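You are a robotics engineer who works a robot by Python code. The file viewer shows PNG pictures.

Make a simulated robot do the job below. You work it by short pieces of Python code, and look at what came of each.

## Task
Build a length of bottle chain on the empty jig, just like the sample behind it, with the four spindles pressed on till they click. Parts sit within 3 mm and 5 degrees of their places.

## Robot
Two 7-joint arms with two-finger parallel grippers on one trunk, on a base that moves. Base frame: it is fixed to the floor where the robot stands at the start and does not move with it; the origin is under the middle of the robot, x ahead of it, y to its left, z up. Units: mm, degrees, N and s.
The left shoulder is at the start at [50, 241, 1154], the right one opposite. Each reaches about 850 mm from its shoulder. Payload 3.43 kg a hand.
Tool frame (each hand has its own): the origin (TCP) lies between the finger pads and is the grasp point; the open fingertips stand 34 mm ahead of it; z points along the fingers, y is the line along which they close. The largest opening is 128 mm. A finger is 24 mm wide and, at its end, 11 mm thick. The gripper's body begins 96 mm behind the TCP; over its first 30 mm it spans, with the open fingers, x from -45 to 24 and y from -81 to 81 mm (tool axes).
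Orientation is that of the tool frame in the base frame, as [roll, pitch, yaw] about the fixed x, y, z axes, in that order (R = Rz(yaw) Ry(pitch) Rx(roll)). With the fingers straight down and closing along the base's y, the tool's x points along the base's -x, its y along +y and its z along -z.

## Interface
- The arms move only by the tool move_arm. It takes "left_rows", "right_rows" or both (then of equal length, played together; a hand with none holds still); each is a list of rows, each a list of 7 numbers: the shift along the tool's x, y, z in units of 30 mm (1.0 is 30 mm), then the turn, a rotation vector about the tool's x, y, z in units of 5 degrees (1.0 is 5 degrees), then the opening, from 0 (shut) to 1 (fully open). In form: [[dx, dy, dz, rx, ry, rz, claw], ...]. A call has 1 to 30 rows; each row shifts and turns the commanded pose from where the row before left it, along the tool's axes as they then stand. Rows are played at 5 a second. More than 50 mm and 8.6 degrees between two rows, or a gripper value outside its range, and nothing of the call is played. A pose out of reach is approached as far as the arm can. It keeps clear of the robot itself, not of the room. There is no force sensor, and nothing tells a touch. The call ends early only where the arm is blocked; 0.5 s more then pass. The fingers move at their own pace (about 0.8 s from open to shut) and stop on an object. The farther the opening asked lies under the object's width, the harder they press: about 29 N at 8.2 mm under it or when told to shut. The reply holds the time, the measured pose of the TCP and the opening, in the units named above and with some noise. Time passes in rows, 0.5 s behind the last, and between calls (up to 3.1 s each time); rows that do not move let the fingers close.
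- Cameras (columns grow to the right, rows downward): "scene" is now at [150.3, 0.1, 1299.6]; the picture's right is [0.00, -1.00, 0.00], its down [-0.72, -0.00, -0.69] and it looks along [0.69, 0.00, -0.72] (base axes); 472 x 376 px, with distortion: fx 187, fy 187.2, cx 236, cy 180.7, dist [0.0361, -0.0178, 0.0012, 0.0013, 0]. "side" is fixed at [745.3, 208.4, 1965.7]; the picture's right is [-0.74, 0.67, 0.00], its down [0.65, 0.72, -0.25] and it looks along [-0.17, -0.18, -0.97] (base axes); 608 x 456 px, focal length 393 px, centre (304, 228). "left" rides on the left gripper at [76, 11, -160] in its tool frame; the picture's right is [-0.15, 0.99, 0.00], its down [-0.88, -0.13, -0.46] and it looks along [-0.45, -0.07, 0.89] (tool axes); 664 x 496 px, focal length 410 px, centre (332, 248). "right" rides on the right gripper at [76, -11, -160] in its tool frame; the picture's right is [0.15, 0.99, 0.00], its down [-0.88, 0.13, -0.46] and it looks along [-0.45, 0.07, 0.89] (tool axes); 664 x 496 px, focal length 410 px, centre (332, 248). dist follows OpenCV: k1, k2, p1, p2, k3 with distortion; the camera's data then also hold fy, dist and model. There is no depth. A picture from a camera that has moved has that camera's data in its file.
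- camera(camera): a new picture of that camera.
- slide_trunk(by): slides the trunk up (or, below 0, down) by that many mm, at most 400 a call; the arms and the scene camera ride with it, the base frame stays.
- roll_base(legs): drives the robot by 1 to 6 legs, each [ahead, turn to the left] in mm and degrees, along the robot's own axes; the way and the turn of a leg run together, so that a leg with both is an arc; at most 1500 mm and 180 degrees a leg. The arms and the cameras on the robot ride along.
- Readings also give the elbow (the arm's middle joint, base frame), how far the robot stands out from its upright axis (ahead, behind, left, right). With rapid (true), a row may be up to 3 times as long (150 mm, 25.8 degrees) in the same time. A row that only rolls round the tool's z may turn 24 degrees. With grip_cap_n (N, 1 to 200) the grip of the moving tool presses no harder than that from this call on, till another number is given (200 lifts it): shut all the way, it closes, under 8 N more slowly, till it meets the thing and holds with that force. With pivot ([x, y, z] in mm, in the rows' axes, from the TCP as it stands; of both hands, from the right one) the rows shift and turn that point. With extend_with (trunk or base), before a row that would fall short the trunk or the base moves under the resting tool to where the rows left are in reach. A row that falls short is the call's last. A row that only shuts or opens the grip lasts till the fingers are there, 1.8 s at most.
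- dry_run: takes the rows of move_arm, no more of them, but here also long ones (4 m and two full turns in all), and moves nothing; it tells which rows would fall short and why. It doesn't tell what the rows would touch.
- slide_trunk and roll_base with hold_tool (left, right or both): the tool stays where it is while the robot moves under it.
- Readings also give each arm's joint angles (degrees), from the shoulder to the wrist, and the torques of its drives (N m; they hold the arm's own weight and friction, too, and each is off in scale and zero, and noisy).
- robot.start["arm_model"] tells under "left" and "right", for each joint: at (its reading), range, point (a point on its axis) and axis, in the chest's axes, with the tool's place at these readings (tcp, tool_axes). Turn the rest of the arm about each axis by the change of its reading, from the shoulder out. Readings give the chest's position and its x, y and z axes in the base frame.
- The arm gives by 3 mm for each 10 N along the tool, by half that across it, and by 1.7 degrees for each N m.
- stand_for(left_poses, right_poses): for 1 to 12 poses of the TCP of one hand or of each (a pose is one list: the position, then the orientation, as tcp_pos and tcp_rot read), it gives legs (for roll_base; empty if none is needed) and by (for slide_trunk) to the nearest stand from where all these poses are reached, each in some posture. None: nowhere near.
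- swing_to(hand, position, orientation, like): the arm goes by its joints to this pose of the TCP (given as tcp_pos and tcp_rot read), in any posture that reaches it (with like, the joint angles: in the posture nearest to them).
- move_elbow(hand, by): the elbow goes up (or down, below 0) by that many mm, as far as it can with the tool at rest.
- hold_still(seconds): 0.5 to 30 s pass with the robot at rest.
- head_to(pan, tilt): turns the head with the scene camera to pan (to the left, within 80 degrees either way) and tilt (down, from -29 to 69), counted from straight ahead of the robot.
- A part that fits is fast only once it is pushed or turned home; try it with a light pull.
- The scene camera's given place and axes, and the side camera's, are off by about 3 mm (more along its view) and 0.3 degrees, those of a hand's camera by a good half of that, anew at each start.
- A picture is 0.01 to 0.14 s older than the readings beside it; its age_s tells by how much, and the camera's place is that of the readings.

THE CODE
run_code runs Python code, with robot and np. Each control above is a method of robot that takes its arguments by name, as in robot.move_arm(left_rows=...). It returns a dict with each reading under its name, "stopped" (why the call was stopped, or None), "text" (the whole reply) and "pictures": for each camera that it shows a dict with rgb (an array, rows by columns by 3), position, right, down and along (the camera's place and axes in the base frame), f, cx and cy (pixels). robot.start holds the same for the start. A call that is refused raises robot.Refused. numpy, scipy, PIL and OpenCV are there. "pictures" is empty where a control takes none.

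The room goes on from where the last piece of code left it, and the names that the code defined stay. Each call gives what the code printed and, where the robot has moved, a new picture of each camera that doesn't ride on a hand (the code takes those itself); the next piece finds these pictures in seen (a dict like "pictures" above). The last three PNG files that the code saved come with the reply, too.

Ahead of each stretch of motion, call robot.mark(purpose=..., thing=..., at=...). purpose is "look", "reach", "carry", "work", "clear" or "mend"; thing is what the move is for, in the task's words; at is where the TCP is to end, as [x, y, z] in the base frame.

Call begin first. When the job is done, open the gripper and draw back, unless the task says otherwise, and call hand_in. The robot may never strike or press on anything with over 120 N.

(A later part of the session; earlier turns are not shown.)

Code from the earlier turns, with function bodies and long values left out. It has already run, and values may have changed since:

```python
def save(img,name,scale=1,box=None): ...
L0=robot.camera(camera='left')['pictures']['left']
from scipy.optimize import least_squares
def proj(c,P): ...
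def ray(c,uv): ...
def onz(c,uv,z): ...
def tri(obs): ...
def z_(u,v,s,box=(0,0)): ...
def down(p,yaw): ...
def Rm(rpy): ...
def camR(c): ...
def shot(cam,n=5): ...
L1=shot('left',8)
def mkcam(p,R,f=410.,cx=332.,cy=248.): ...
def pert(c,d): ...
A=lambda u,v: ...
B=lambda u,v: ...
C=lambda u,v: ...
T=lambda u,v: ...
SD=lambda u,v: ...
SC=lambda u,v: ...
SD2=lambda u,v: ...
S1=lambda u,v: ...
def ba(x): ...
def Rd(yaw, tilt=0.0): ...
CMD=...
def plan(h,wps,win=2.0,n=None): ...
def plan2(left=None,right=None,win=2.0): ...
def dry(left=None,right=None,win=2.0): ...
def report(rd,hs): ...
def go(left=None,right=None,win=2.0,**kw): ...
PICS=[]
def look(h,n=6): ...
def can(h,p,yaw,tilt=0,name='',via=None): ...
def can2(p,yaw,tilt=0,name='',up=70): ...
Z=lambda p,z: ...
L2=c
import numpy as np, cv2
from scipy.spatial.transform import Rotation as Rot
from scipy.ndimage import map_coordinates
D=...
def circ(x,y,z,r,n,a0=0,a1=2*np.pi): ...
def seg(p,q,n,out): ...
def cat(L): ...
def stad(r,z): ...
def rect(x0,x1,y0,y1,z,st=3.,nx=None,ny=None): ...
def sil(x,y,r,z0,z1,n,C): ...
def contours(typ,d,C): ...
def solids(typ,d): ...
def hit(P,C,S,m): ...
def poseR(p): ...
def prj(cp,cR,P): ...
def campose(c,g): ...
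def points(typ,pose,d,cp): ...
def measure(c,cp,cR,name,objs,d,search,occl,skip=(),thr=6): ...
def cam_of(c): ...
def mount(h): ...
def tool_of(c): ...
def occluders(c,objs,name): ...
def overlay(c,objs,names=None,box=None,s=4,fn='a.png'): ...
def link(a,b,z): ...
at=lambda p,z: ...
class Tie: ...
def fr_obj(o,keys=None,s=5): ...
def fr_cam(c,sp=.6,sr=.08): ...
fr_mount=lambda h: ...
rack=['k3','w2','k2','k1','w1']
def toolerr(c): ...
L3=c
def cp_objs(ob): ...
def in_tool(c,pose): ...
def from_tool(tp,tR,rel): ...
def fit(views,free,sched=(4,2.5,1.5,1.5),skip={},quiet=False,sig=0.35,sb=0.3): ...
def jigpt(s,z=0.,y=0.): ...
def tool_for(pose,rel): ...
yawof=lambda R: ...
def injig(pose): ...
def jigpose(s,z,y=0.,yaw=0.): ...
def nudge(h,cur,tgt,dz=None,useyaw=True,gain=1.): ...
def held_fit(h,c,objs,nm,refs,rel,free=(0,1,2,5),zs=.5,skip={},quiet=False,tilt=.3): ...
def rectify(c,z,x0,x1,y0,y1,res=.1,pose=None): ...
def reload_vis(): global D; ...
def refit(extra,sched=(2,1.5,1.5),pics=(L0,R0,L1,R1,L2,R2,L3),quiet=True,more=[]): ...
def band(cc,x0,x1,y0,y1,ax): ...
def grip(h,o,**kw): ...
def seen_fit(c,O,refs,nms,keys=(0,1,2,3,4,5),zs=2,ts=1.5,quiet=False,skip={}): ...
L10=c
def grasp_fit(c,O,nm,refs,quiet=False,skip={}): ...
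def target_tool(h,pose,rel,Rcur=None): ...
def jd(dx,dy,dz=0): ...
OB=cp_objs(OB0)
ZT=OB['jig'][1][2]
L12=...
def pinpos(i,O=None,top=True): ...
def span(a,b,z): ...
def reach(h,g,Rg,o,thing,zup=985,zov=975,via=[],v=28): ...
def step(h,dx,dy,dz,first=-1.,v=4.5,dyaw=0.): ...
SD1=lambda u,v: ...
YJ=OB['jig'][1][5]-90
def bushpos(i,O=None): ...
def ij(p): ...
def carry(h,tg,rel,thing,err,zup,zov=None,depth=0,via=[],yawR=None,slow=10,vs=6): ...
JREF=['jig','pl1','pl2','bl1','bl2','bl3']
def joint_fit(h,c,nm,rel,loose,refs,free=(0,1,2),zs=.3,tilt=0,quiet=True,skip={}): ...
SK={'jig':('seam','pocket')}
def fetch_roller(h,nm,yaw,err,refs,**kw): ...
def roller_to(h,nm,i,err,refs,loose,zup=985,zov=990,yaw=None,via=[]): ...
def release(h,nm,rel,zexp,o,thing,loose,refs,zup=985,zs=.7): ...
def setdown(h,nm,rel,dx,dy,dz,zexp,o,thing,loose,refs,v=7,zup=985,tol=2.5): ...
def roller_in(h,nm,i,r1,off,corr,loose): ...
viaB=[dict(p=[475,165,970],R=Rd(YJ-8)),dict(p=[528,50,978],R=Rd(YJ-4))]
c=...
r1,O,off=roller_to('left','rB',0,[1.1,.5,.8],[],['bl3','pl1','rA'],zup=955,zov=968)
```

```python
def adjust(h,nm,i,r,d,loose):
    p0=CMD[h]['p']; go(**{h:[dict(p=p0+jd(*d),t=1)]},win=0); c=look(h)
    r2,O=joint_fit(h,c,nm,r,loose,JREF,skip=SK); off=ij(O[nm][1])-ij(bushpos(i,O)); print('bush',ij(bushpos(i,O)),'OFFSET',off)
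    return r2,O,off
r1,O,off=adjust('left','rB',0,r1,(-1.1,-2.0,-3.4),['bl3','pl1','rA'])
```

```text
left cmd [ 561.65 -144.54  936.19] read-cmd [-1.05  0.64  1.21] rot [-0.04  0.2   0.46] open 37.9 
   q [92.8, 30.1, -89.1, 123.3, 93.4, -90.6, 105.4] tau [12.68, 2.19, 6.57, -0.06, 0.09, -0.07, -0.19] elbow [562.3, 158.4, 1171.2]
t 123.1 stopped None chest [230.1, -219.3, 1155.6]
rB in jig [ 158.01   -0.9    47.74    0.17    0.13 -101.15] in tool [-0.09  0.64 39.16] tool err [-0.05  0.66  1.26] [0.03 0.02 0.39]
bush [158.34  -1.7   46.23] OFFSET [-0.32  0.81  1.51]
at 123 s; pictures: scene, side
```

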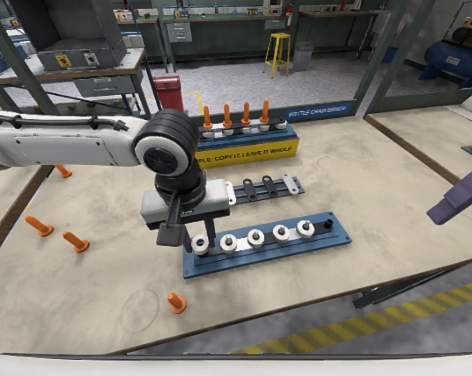

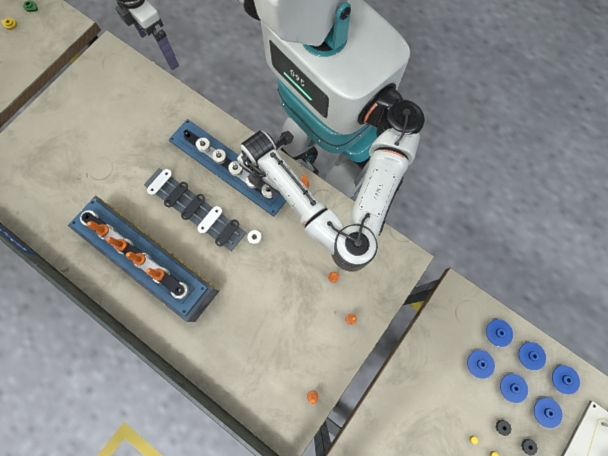

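```python
c=PICS[-1]; overlay(c,O,JREF+['rB'],box=(190,110,440,290))
_=joint_fit('left',c,'rB',r1,['bl3','pl1','rA'],JREF,skip=SK,quiet=False)
```

```text
63 jig 82 rms 0.52 base:47/+0.66 raise:11/-0.17 screw:24/-0.01
63 pl1 139 rms 0.36 plate:40/+0.17 topa:28/-0.06 sila:22/-0.04 topb:28/+0.19 silb:21/-0.20
63 bl1 37 rms 0.49 plate:7/-0.16 plateb:21/-0.36 sila:3/-1.44 topb:2/-0.41 silb:4/-0.84
63 bl3 42 rms 0.54 plateb:20/-0.09 topa:6/-0.12 sila:4/-0.11 topb:12/-0.88
63 rE 61 rms 0.74 topf:9/-1.18 bot:38/+0.62 hole:14/+0.98
63 rF 92 rms 0.34 topf:38/-0.06 bot:36/-0.18 hole:18/-0.24
63 rA 58 rms 0.29 topf:13/-0.30 bot:24/-0.10 hole:21/-0.05
63 rB 119 rms 0.35 topf:39/+0.17 bot:30/-0.30 hole:50/-0.06
rB in jig [ 158.02   -0.86   47.82    0.18    0.14 -101.15] in tool [-0.06  0.65 39.09] tool err [-0.05  0.66  1.27] [0.03 0.02 0.39]
at 123 s; pictures: a.png
```

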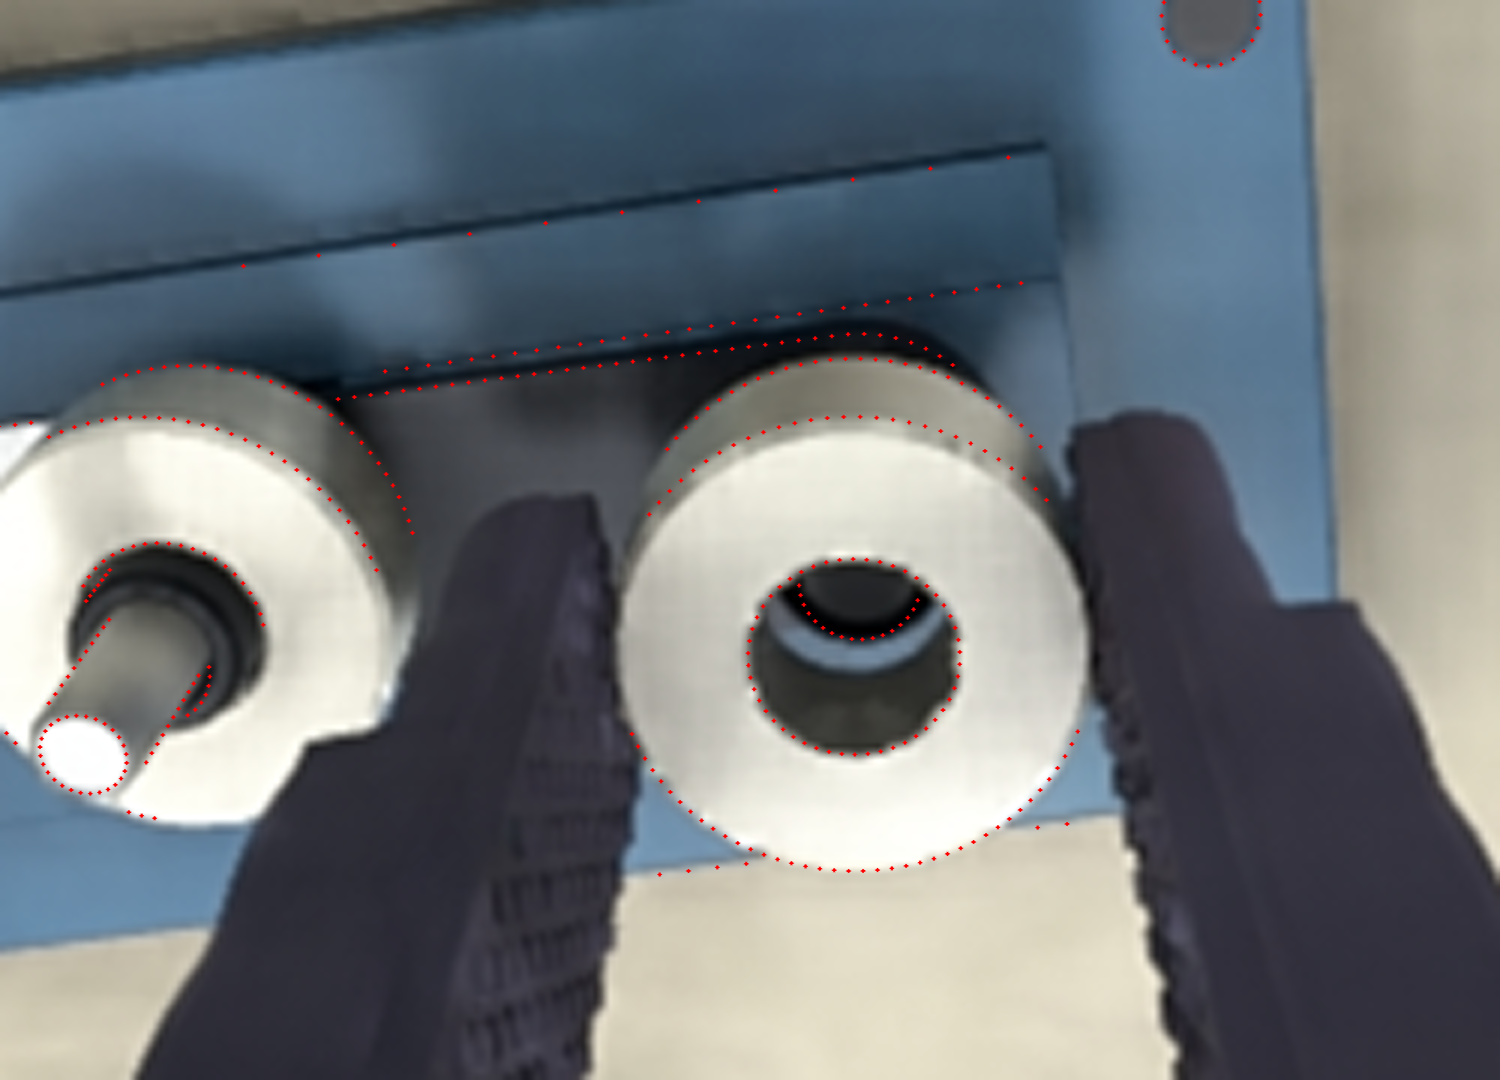

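```python
src=open('vis.py').read()
src=src.replace("L.append((stad(d['pw'],0),0,1,'plateb'))","L.append((stad(d['pw'],0),-1,1,'plateb'))")
open('vis.py','w').write(src); reload_vis()
OB['bl3'][1][:]=jigpose(126.6,18.6,-.4,0)
r1,O=joint_fit('left',c,'rB',r1,['bl3','pl1','rA','rE','rF','bl1'],JREF,skip=SK); off=ij(O['rB'][1])-ij(bushpos(0,O)); print(ij(bushpos(0,O)),off)
for k in ['bl3','pl1','rA','rE','rF','bl1']: OB[k][1][:]=O[k][1]
if np.hypot(*off[:2])<1: c,r2=roller_in('left','rB',0,r1,off,(-off[0],-off[1]*.7),['bl3','pl1'])
```

```text
rB in jig [ 158.04   -0.94   47.82    0.19    0.14 -101.16] in tool [-0.06  0.65 39.08] tool err [0.04 0.69 1.26] [0.03 0.04 0.42]
[158.53  -0.31  46.05] [-0.49 -0.63  1.77]
left cmd [ 561.13 -144.15  929.92] read-cmd [0.07 2.25 0.38] rot [-0.04  0.2   0.46] open 37.9 
   q [92.0, 30.3, -89.7, 123.5, 92.2, -90.1, 105.4] tau [12.09, 2.06, 6.31, -0.3, -0.16, -0.08, -0.23] elbow [558.7, 157.8, 1165.8]
t 123.9 stopped None chest [229.9, -219.3, 1155.5]
rB in jig [ 158.74   -1.02   41.21    0.1     0.06 -101.21] in tool [-0.06  0.61 39.04] tool err [0.44 1.1  0.88] [-0.06 -0.04  0.36]
OFFSET [ 0.18 -0.54 -4.84]
left cmd [ 560.89 -144.32  913.31] read-cmd [-0.69  2.12 -0.01] rot [-0.02  0.1   0.46] open 37.9 
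   q [90.3, 30.2, -91.3, 123.6, 89.6, -88.9, 105.5] tau [12.21, 2.09, 6.41, 0.62, 0.07, 0.02, -0.2] elbow [561.3, 155.6, 1154.9]
t 124.8 stopped None chest [230.0, -219.2, 1155.5]
rB in jig [ 158.73   -0.83   24.51    0.13    0.03 -101.17] in tool [ 0.07  0.65 39.06] tool err [0.62 1.2  0.8 ] [-0.04 -0.06  0.39]
left cmd [ 560.89 -144.32  913.31] read-cmd [-0.69  2.02 -0.01] rot [-0.02  0.1   0.46] open 50.8 
   q [90.3, 30.2, -91.3, 123.6, 89.6, -88.9, 105.5] tau [12.21, 1.86, 6.14, 0.06, 0.11, -0.03, -0.25] elbow [561.3, 155.6, 1154.9]
t 125.6 stopped None chest [230.0, -219.2, 1155.5]
placed rB [ 158.52   -1.16   23.53    0.      0.   -101.17]
at 126 s; pictures: scene, side, b.png
```

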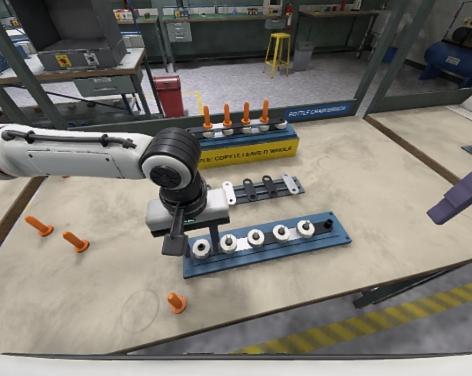

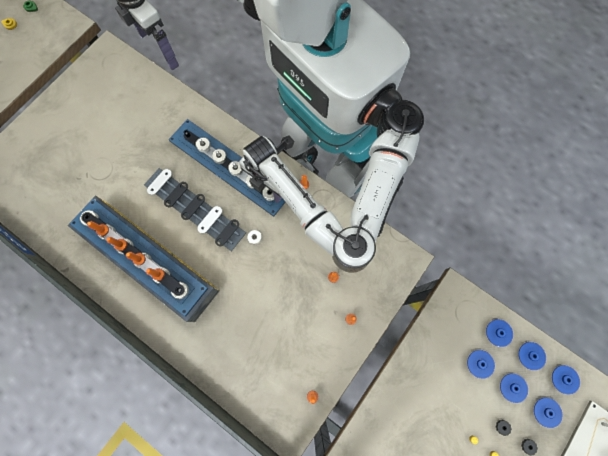

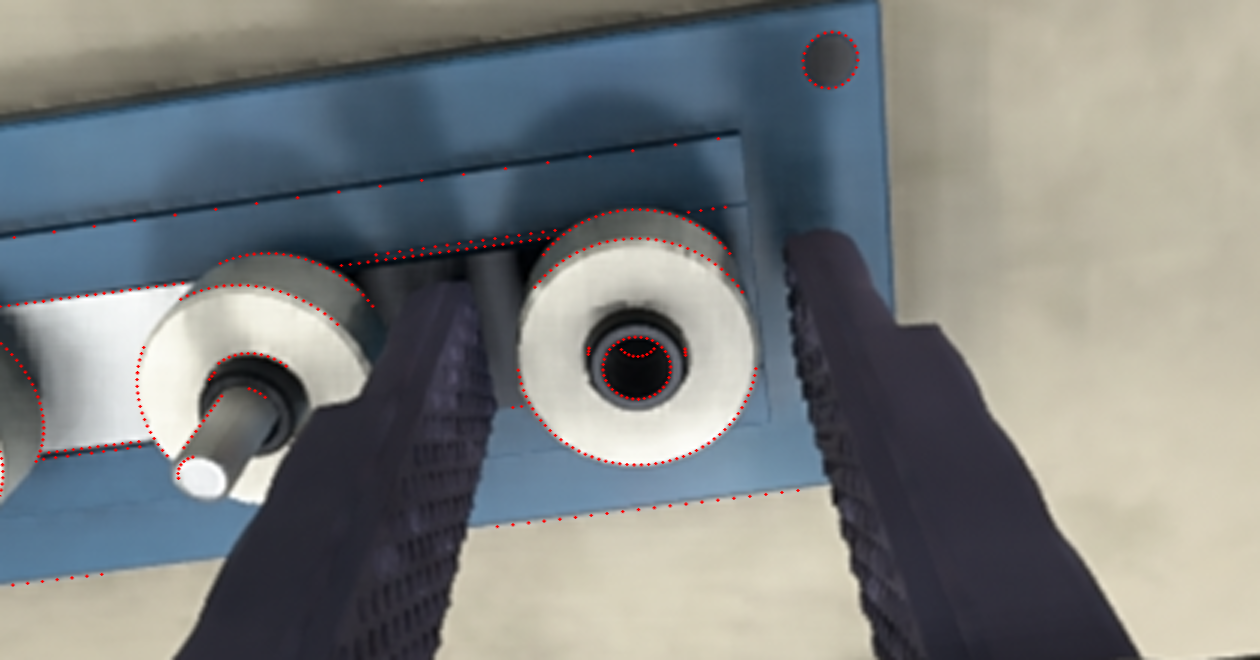

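```python
OB['rB'][1][2]=ZT+23.2
c36=PICS[36]; k=OB['k3'][1]; print(k,k[2]-ZT,[injig(OB[n][1]) for n in rack])
ims=[]
for cc in (c36,L2,L1):
    for z in (0,):
        im,xs,ys=rectify(cc,z,-50,50,-10,50,res=.2,pose=k); im=np.clip(im,0,255).astype(np.uint8).copy()
        for x in range(-40,41,10): cv2.line(im,(int((x+50)*5),0),(int((x+50)*5),12),(255,0,0),1)
        for x in (-12,12): cv2.line(im,(int((x+50)*5),0),(int((x+50)*5),300),(255,255,0),1)
        ims.append(im)
save(np.vstack(ims),'a.png',1.3)
```

```text
[ 727.87 -139.03  866.5     0.      0.     11.08] 15.765227107761689 [array([ 129.98, -164.88,   15.95,    0.  ,    0.  ,  -90.06]), array([  64.77, -165.04,   15.95,    0.  ,    0.  ,  -89.96]), array([   0.02, -164.26,   15.95,    0.  ,    0.  ,  -89.69]), array([ -65.  , -165.04,   15.95,    0.  ,    0.  ,  -89.68]), array([-130.21, -165.09,   15.95,    0.  ,    0.  ,  -89.93])]
at 126 s; pictures: a.png
```

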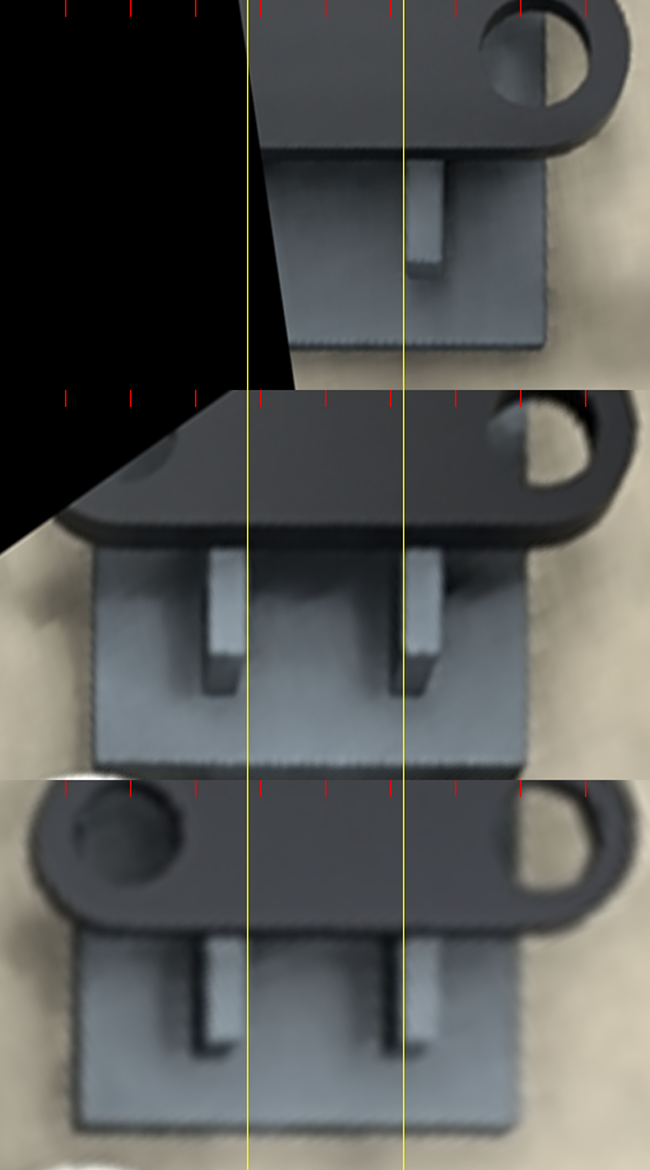

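```python
def edge_pts(c,uv,n,search=3):
    if 'sm' not in c: c['sm']=cv2.GaussianBlur(c['f32'] if 'f32' in c else c['rgb'].astype(np.float32),(0,0),.5)
    ss=np.arange(-search,search+.01,.25); q=uv[:,None]+ss[None,:,None]*n[:,None]-.5
    pr=map_coordinates(c['sm'].mean(-1),[q[...,1],q[...,0]],order=1); g=np.abs(pr[:,4:]-pr[:,:-4]); s2=ss[2:-2]
    w=np.maximum(g-.6*g.max(1,keepdims=True),0); return uv+((w*s2).sum(1)/w.sum(1))[:,None]*n,g.max(1)
def finger_cal(h,pics):
    mp,mR=mount(h); x=np.array([34.,.8,0.3 if h=='left' else 1.5])
    def pts(o,s,x): xs=np.linspace(-9,9,25); return np.stack([xs,xs*0+s*(o/2+x[1])+x[2],xs*0+x[0]],1)
    for it in range(3):
        M=[]
        for c in pics:
            o=c.get('o') or c['rd'][h+'_opening']
            for s in(-1,1):
                uv=prj(mp,mR,pts(o,s,x)); t=uv[-1]-uv[0]; t/=np.linalg.norm(t); n=np.tile([t[1],-t[0]],(len(uv),1))
                q,m=edge_pts(c,uv,n,4 if it==0 else 2.5); k=m>20
                if k.sum()>10: M.append((o,s,q,n,k))
        f=lambda x:np.concatenate([((prj(mp,mR,pts(o,s,x))-q)*n).sum(1)[k] for o,s,q,n,k in M])
        r=least_squares(f,x,loss='soft_l1',f_scale=.3); x=r.x
    print(h,'tip z, pad offset, mid y',x,[(o,s,round(float(np.median(((prj(mp,mR,pts(o,s,x))-q)*n).sum(1)[k])),2)) for o,s,q,n,k in M]); return x
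finger_cal('left',[L0,L1,L2,L3,L10,L12]+[PICS[i] for i in (21,28,36,42,48,54,60)])
```

```text
left tip z, pad offset, mid y [32.2   0.22  0.56] [(128, -1, 0.03), (128, 1, -0.06), (128, 1, -0.0), (96.1, -1, -0.11), (96.1, 1, 0.17), (92.1, -1, -0.18), (92.1, 1, 0.08), (92.0, -1, -0.05), (92.0, 1, 0.06), (99.2, -1, 0.28), (38.9, 1, -0.14), (59.4, 1, -0.12), (59.9, 1, 0.03), (60.1, 1, -0.23), (59.9, 1, -0.07), (58.6, 1, -0.02)]
at 126 s; pictures: none, as the robot has not moved
```

```python
TIP={'left':32.2}
def plate_hover(h,nm,err,refs,zup=965,zov=950,via=[],flip=0):
    o=OB[nm][1]; g=np.array([o[0],o[1],o[2]+TIP[h]+3.5])-np.array(err)
    c=reach(h,g,Rd(o[5]+flip),45,'dark plate' if OB[nm][0]=='dark' else 'bright plate',zup=zup,zov=zov,v=20,via=via)
    if not c: return None,None
    return c,plate_fit(h,c,nm,refs)
def plate_fit(h,c,nm,refs):
    O=cp_objs(OB)
    fit([(c,O,[nm]+refs)],fr_cam(c,1.5,.1),sched=(6,4,2),quiet=True)
    fit([(c,O,[nm]+refs)],fr_cam(c,1.5,.1)+sum([fr_obj(O[k],s=.5) for k in [nm]+refs if k!='jig'],[]),sched=(2,1.5,1.5))
    r=in_tool(c,O[nm][1]); print('tool err',*toolerr(c),'in tool',r[0],Rot.from_matrix(r[1]).as_euler('xyz',degrees=True),'d',c['d'])
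    for k in [nm]+refs: OB[k][1][:]=O[k][1]
    overlay(c,O,[nm]+refs,box=(100,90,560,340)); return r
c,r=plate_hover('left','k3',[0,0,1.5],['w2','k2','rC'])
```

```text
left cmd [ 727.87 -139.03  900.7 ] read-cmd [-0.67  2.33 -0.9 ] rot [-0.24  0.16  0.52] open 45.9 
   q [88.4, 23.3, -90.6, 86.0, 88.8, -88.6, 74.8] tau [15.95, 1.9, 6.56, 0.07, 0.03, 0.01, -0.22] elbow [572.7, 124.9, 1144.2]
t 127.9 stopped None chest [229.0, -218.0, 1153.8]
67 k3 180 rms 0.32 plate:83/-0.06 plateb:19/+0.14 holea:38/-0.21 holeb:40/+0.01
67 w2 107 rms 0.57 plate:77/-0.28 holea:30/-1.01
67 k2 177 rms 0.29 plate:73/+0.01 plateb:41/-0.17 holea:31/-0.14 holeb:32/-0.15
67 rC 132 rms 0.42 topn:27/+0.17 topf:47/-0.55 bot:8/-0.14 hole:50/+0.23
tool err [0.42 2.17 0.11] [-0.18  0.04  0.37] in tool [ 0.7  -1.98 34.32] [-179.84    0.08 -179.62] d [ 0.04  0.03 -0.41 -0.04  0.03 -0.01]
at 128 s; pictures: scene, side, a.png
```

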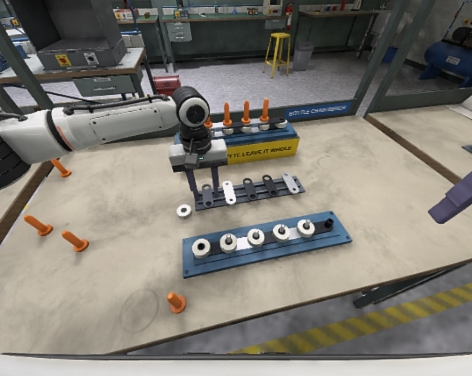

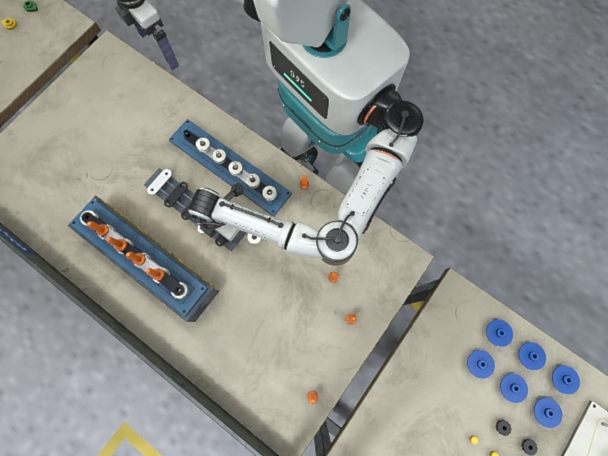

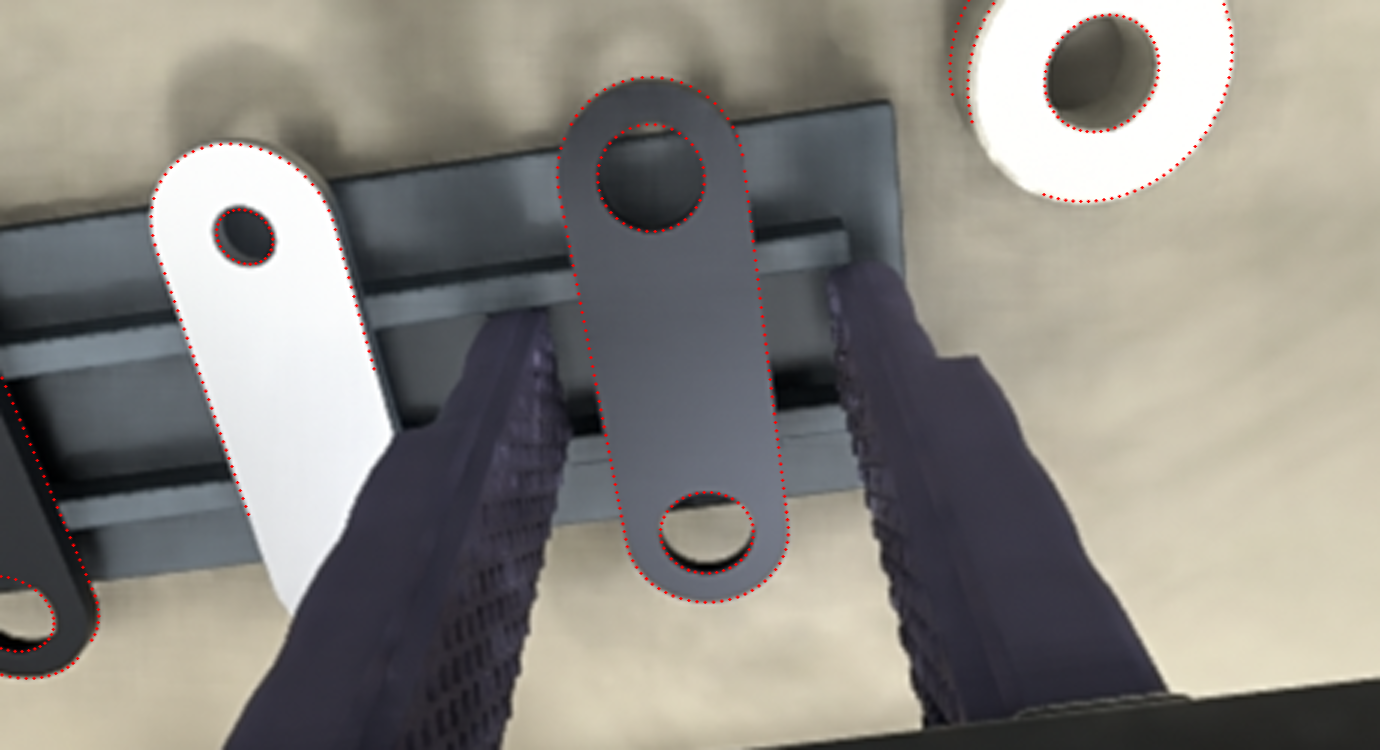

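```python
D['wr']=5.0; D['kr']=8.4
MID={'left':.5}
def plate_grip(h,nm,r,refs,gain=.75,dz=0.):
    cm=CMD[h]; d=np.array([r[0][0]*gain,(r[0][1]-MID[h])*gain,r[0][2]-TIP[h]+dz])
    go(**{h:[dict(p=cm['p']+cm['R']@d,t=1)]},win=0); c=look(h); r=plate_fit(h,c,nm,refs)
    if r[0][2]-TIP[h]>1.5: print('TOO HIGH'); return None
    grip(h,17); c=look(h); O=cp_objs(OB)
    c['d']=PICS[-2]['d'].copy()
    fit([(c,O,[nm]+refs)],fr_cam(c,1.2,.1)+fr_obj(O[nm],(0,1,5),3)+[(O[nm][1],2,.3),(O[nm][1],3,1),(O[nm][1],4,.4)],sched=(5,3,2,1.5))
    r=in_tool(c,O[nm][1]); print('in tool',r[0],Rot.from_matrix(r[1]).as_euler('xyz',degrees=True),'pose',O[nm][1])
    overlay(c,O,[nm]+refs,box=(100,90,560,340)); return r
rel=plate_grip('left','k3',r,['w2','k2','rC'])
```

```text
left cmd [ 727.71 -140.96  898.58] read-cmd [0.19 1.76 1.02] rot [-0.12  0.08  0.52] open 46.1 
   q [88.4, 22.9, -90.6, 85.7, 88.7, -88.6, 74.9] tau [15.07, 0.34, 6.44, 0.31, 0.37, 0.16, -0.22] elbow [578.1, 121.4, 1142.3]
t 128.4 stopped None chest [228.9, -217.9, 1153.8]
68 k3 191 rms 0.31 plate:89/-0.16 plateb:22/+0.09 holea:40/+0.04 holeb:40/+0.14
68 w2 105 rms 0.27 plate:75/-0.27 holea:30/+0.14
68 k2 174 rms 0.28 plate:71/-0.08 plateb:40/-0.18 holea:31/+0.13 holeb:32/+0.06
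68 rC 138 rms 0.40 topn:28/+0.12 topf:47/-0.47 bot:13/-0.20 hole:50/+0.18
tool err [0.73 2.31 2.23] [-0.06 -0.03  0.44] in tool [ 0.58 -0.26 34.31] [-179.93   -0.01 -179.59] d [ 1.12  0.09  0.19 -0.05  0.01  0.01]
TOO HIGH
at 128 s; pictures: scene, side, a.png
```

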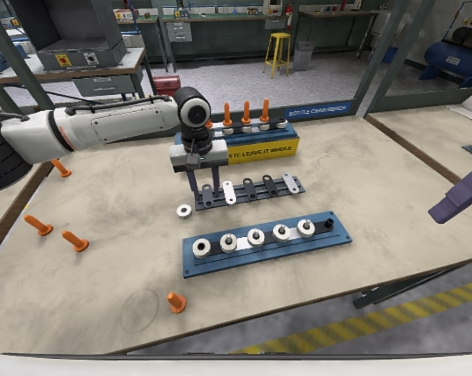

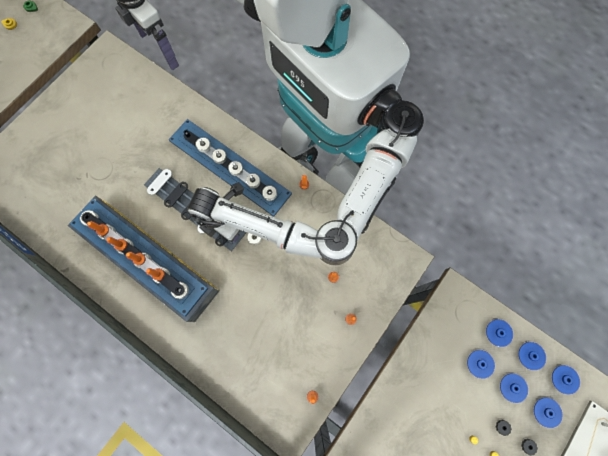

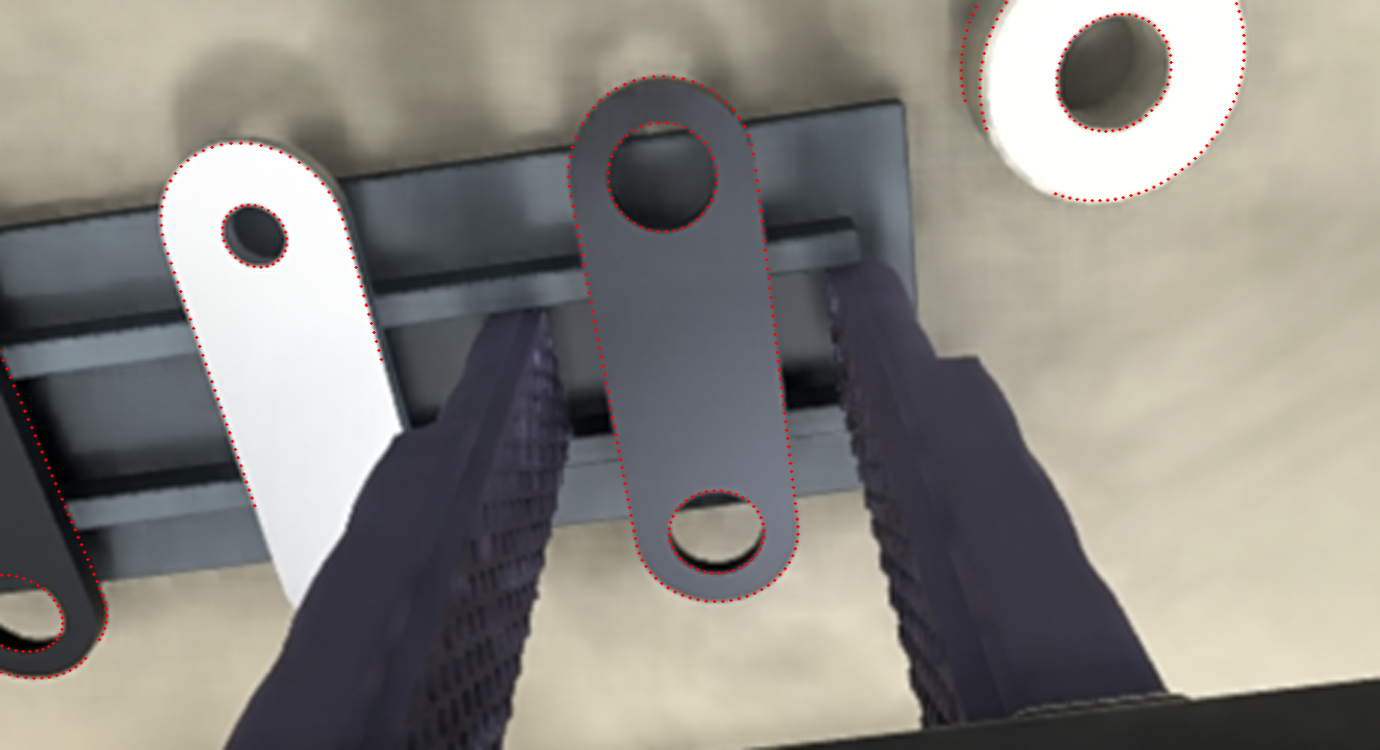

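```python
p0=CMD['left']['p']; go(left=[dict(p=p0+jd(-.4,0,-1.2),t=1)],win=0); c=look('left'); r=plate_fit('left',c,'k3',['w2','k2','rC'])
```

```text
left cmd [ 727.79 -141.35  897.38] read-cmd [-0.49  0.95  2.82] rot [-0.12  0.08  0.52] open 46.3 
   q [88.4, 22.8, -90.6, 85.6, 88.7, -88.6, 74.9] tau [13.19, 0.58, 5.88, 0.35, 0.19, 0.46, -0.24] elbow [576.1, 119.5, 1144.0]
t 128.7 stopped None chest [228.8, -218.0, 1153.8]
69 k3 185 rms 0.32 plate:85/-0.15 plateb:20/+0.04 holea:40/+0.02 holeb:40/+0.15
69 w2 104 rms 0.26 plate:74/-0.26 holea:30/+0.14
69 k2 173 rms 0.27 plate:71/-0.00 plateb:41/-0.10 holea:29/+0.14 holeb:32/+0.08
69 rC 139 rms 0.44 topn:28/+0.03 topf:48/-0.66 bot:13/-0.26 hole:50/+0.19
tool err [0.83 1.72 3.59] [0.01 0.02 0.34] in tool [ 0.48  0.59 34.47] [ 179.98    0.02 -179.63] d [ 1.25  0.38  0.53 -0.06 -0.   -0.05]
at 129 s; pictures: scene, side, a.png
```

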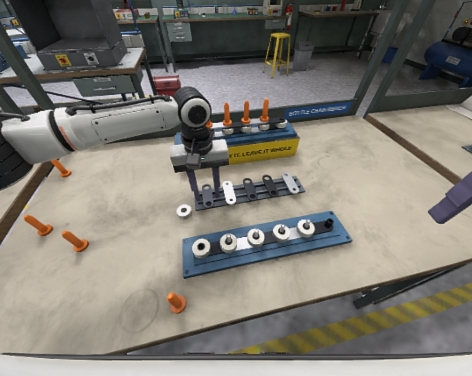

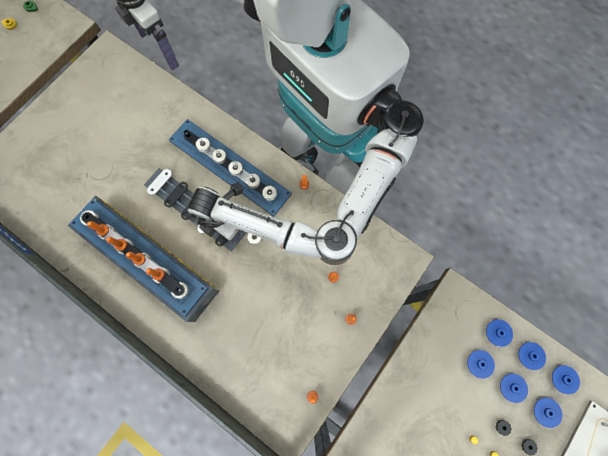

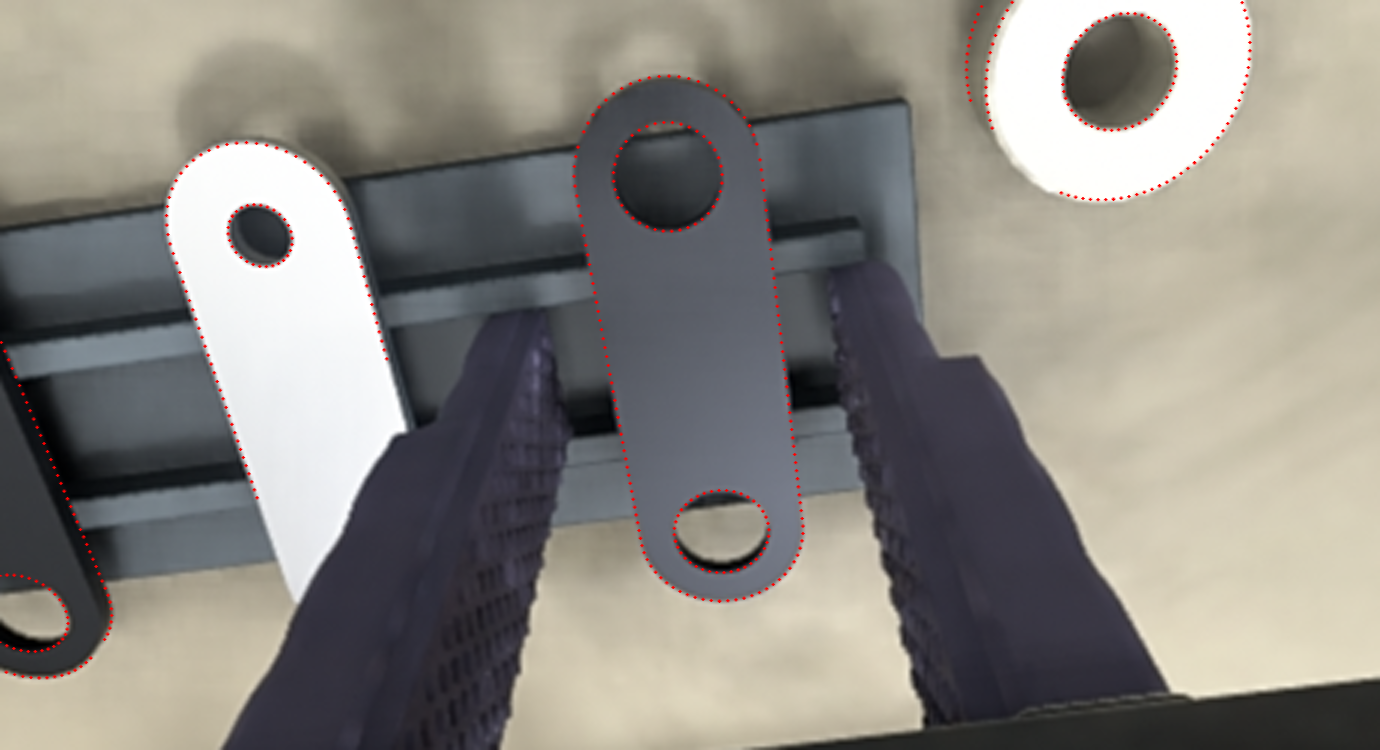

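```python
TIP['left']=34.3
def plate_close(h,nm,refs):
    grip(h,17); c=look(h); O=cp_objs(OB)
    c['d']=PICS[-2]['d'].copy()
    fit([(c,O,[nm]+refs)],fr_cam(c,1.2,.1)+fr_obj(O[nm],(0,1,5),3)+[(O[nm][1],2,.3),(O[nm][1],3,1),(O[nm][1],4,.4)],sched=(5,3,2,1.5),quiet=True)
    r=in_tool(c,O[nm][1]); print('in tool',r[0],Rot.from_matrix(r[1]).as_euler('xyz',degrees=True),'pose',O[nm][1]); return r
rel=plate_close('left','k3',['w2','k2','rC'])
tg=span(bushpos(0),bushpos(1),46.1+4); tg[5]-=180; print(injig(tg))
c=carry('left',tg,rel,'dark plate',[.5,.8,1.2],955,972,10,slow=24,vs=8)
if c:
    r1,O=joint_fit('left',c,'k3',rel,['bl3','pl1','rA','rB'],JREF,free=(0,1,2,5),tilt=1,skip=SK,quiet=False)
    print([ij(bushpos(i,O)) for i in (0,1)]); overlay(c,O,JREF+['k3'],box=(190,60,490,340))
```

```text
left cmd [ 727.79 -141.35  897.38] read-cmd [-0.09  0.75  2.82] rot [-0.12  0.08  0.42] open 28.1 
   q [88.3, 22.6, -90.6, 85.5, 88.6, -88.6, 75.0] tau [13.74, 1.56, 5.45, 0.62, 0.18, -0.06, -0.23] elbow [578.6, 120.4, 1143.4]
t 129.7 stopped None chest [228.8, -218.1, 1153.8]
in tool [ 0.48  0.49 34.42] [-179.81   -0.03 -179.71] pose [ 728.28 -140.81  866.55    0.1    -0.05   11.09]
[126.89  -0.32  50.1    0.     0.   179.82]
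to [ 566.12 -175.23  933.87] -78.75563737305032
left cmd [ 566.12 -175.23  933.87] read-cmd [-0.92  1.83  1.23] rot [-0.02  0.1   0.56] open 28.1 
   q [90.1, 24.1, -87.1, 118.9, 91.5, -92.4, 17.2] tau [12.11, 1.72, 6.41, -0.13, -0.01, -0.03, -0.25] elbow [575.2, 127.4, 1158.1]
t 133.8 stopped None chest [230.4, -219.0, 1156.2]
71 jig 76 rms 0.25 base:27/-0.06 screw:48/+0.17 jtop1:1/+0.32
71 pl1 56 rms 0.48 plate:12/-0.03 topb:28/-0.31 silb:16/-0.28
71 bl3 16 rms 0.52 plate:3/-0.43 topa:2/-0.55 topb:8/-0.46 silb:3/-0.15
71 rF 25 rms 0.30 bot:25/+0.09
71 rB 9 rms 0.20 topf:9/-0.15
71 k3 146 rms 0.39 plate:55/+0.13 plateb:24/+0.25 holea:37/+0.07 holeb:30/+0.18
k3 in jig [ 126.71    1.61   50.23    0.31   -0.4  -179.72] in tool [ 0.31  0.41 34.76] tool err [-1.28  0.5   1.68] [-0.11  0.07  0.42]
[array([158.7 ,  -0.12,  46.05]), array([95.2 , -0.03, 46.05])]
at 134 s; pictures: scene, side, a.png
```

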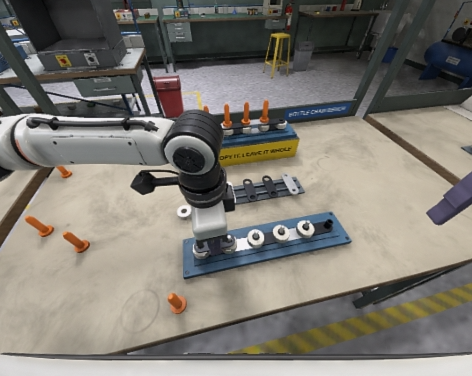

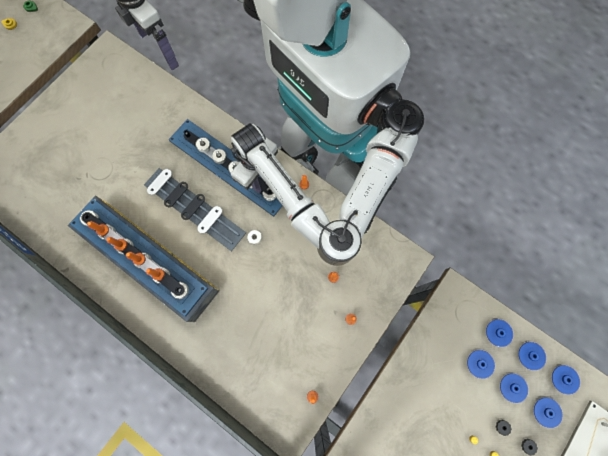

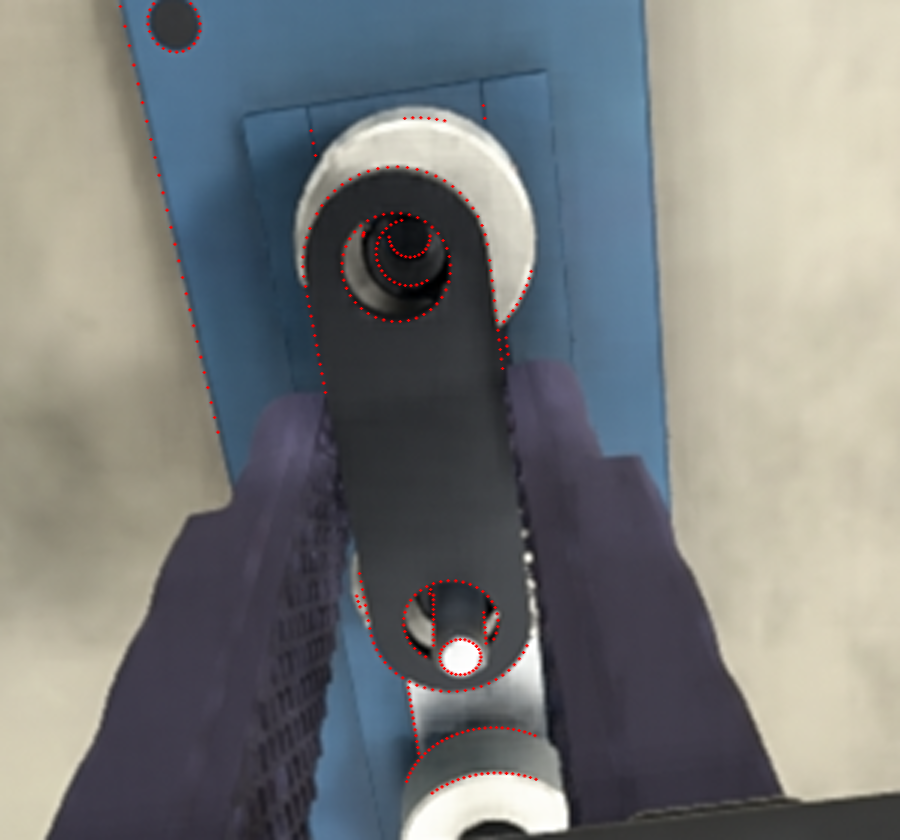

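```python
def plate_off(O,nm,i,fn):
    t=span(fn(i,O),fn(i+1,O),0); a=injig(O[nm][1]); b=injig(t)
    return np.r_[a[:2]-b[:2],a[2]-ij(fn(i,O))[2],(a[5]-b[5]+90)%180-90]
def plate_look(h,c,nm,i,fn,r,loose,quiet=True):
    r2,O=joint_fit(h,c,nm,r,loose,JREF,free=(0,1,2,5),tilt=1,skip=SK,quiet=quiet)
    off=plate_off(O,nm,i,fn); print('targets',[ij(fn(j,O)) for j in (i,i+1)],'OFFSET',off)
    overlay(c,O,JREF+[nm],box=(190,40,490,340)); return r2,O,off
def plate_move(h,nm,i,fn,r,d,dyaw,loose,t=1):
    p0=CMD[h]['p']; go(**{h:[dict(p=p0+jd(*d),R=Rm([0,0,dyaw])@CMD[h]['R'],t=t)]},win=0)
    return plate_look(h,look(h),nm,i,fn,r,loose)
SK['jig']=('pocket',)
r1,O,off=plate_move('left','k3',0,bushpos,r1,(.2,-1.2,-2.0),-.3,['bl3','pl1','rA','rB'])
```

```text
left cmd [ 567.26 -174.8   931.87] read-cmd [-1.16  1.7   1.93] rot [0.08 0.12 0.16] open 28.1 
   q [90.0, 24.1, -87.2, 118.7, 91.4, -92.4, 16.5] tau [12.47, 1.96, 6.47, -0.4, 0.07, -0.06, -0.25] elbow [570.7, 127.5, 1156.9]
t 134.2 stopped None chest [230.4, -219.0, 1156.2]
k3 in jig [126.41   0.88  48.58   0.28  -0.6  179.81] in tool [ 0.19  0.41 35.09] tool err [-1.62  0.02  2.36] [-0.09  0.14  0.23]
targets [array([158.7 ,  -0.16,  46.05]), array([95.2 ,  0.06, 46.05])] OFFSET [-0.55  0.93  2.54  0.  ]
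at 134 s; pictures: scene, side, a.png
```

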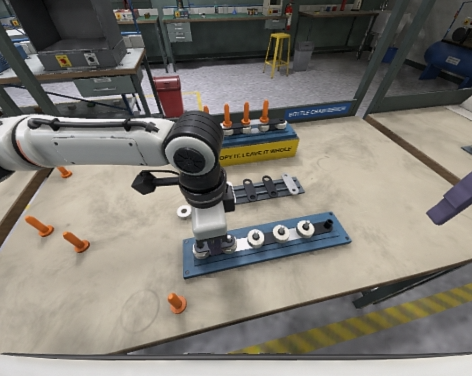

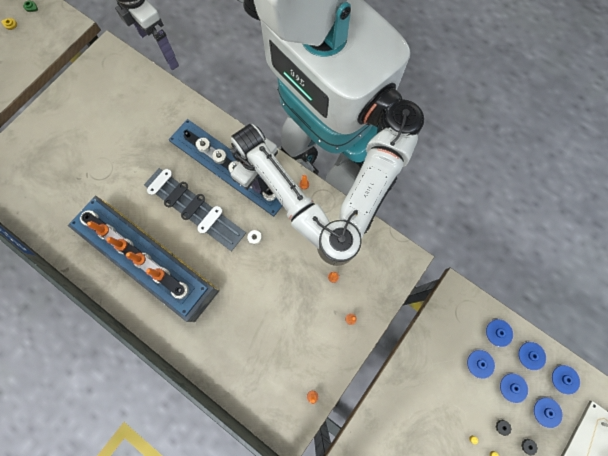

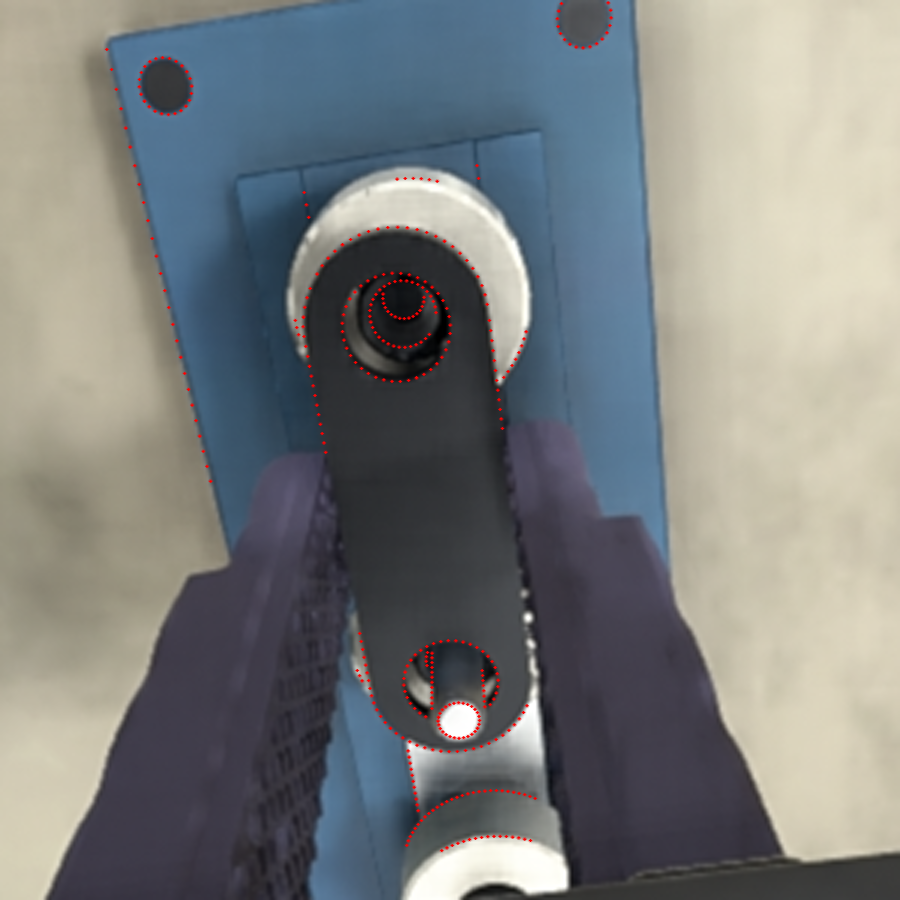

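```python
c=step('left',.35,-.85,-7.0,first=-.7,v=3.2)
r2,O,off=plate_look('left',c,'k3',0,bushpos,rel,['bl3','pl1','rA','rB'])
```

```text
left cmd [ 568.03 -174.29  924.87] read-cmd [-1.33  0.79  1.93] rot [0.06 0.22 0.16] open 28.1 
   q [89.1, 24.1, -88.0, 118.3, 90.3, -91.8, 16.1] tau [12.75, 2.2, 7.0, -0.75, -0.52, 0.0, -0.32] elbow [571.6, 129.4, 1153.5]
t 135.1 stopped None chest [230.2, -219.0, 1156.2]
k3 in jig [126.4   -0.91  41.33   0.11  -0.07 179.75] in tool [ 0.37  0.42 34.73] tool err [-0.48 -0.38  1.74] [-0.    0.35  0.22]
targets [array([158.8 ,  -0.51,  46.05]), array([95.3 , -0.5 , 46.05])] OFFSET [-0.66 -0.4  -4.72 -0.23]
at 135 s; pictures: scene, side, a.png
```

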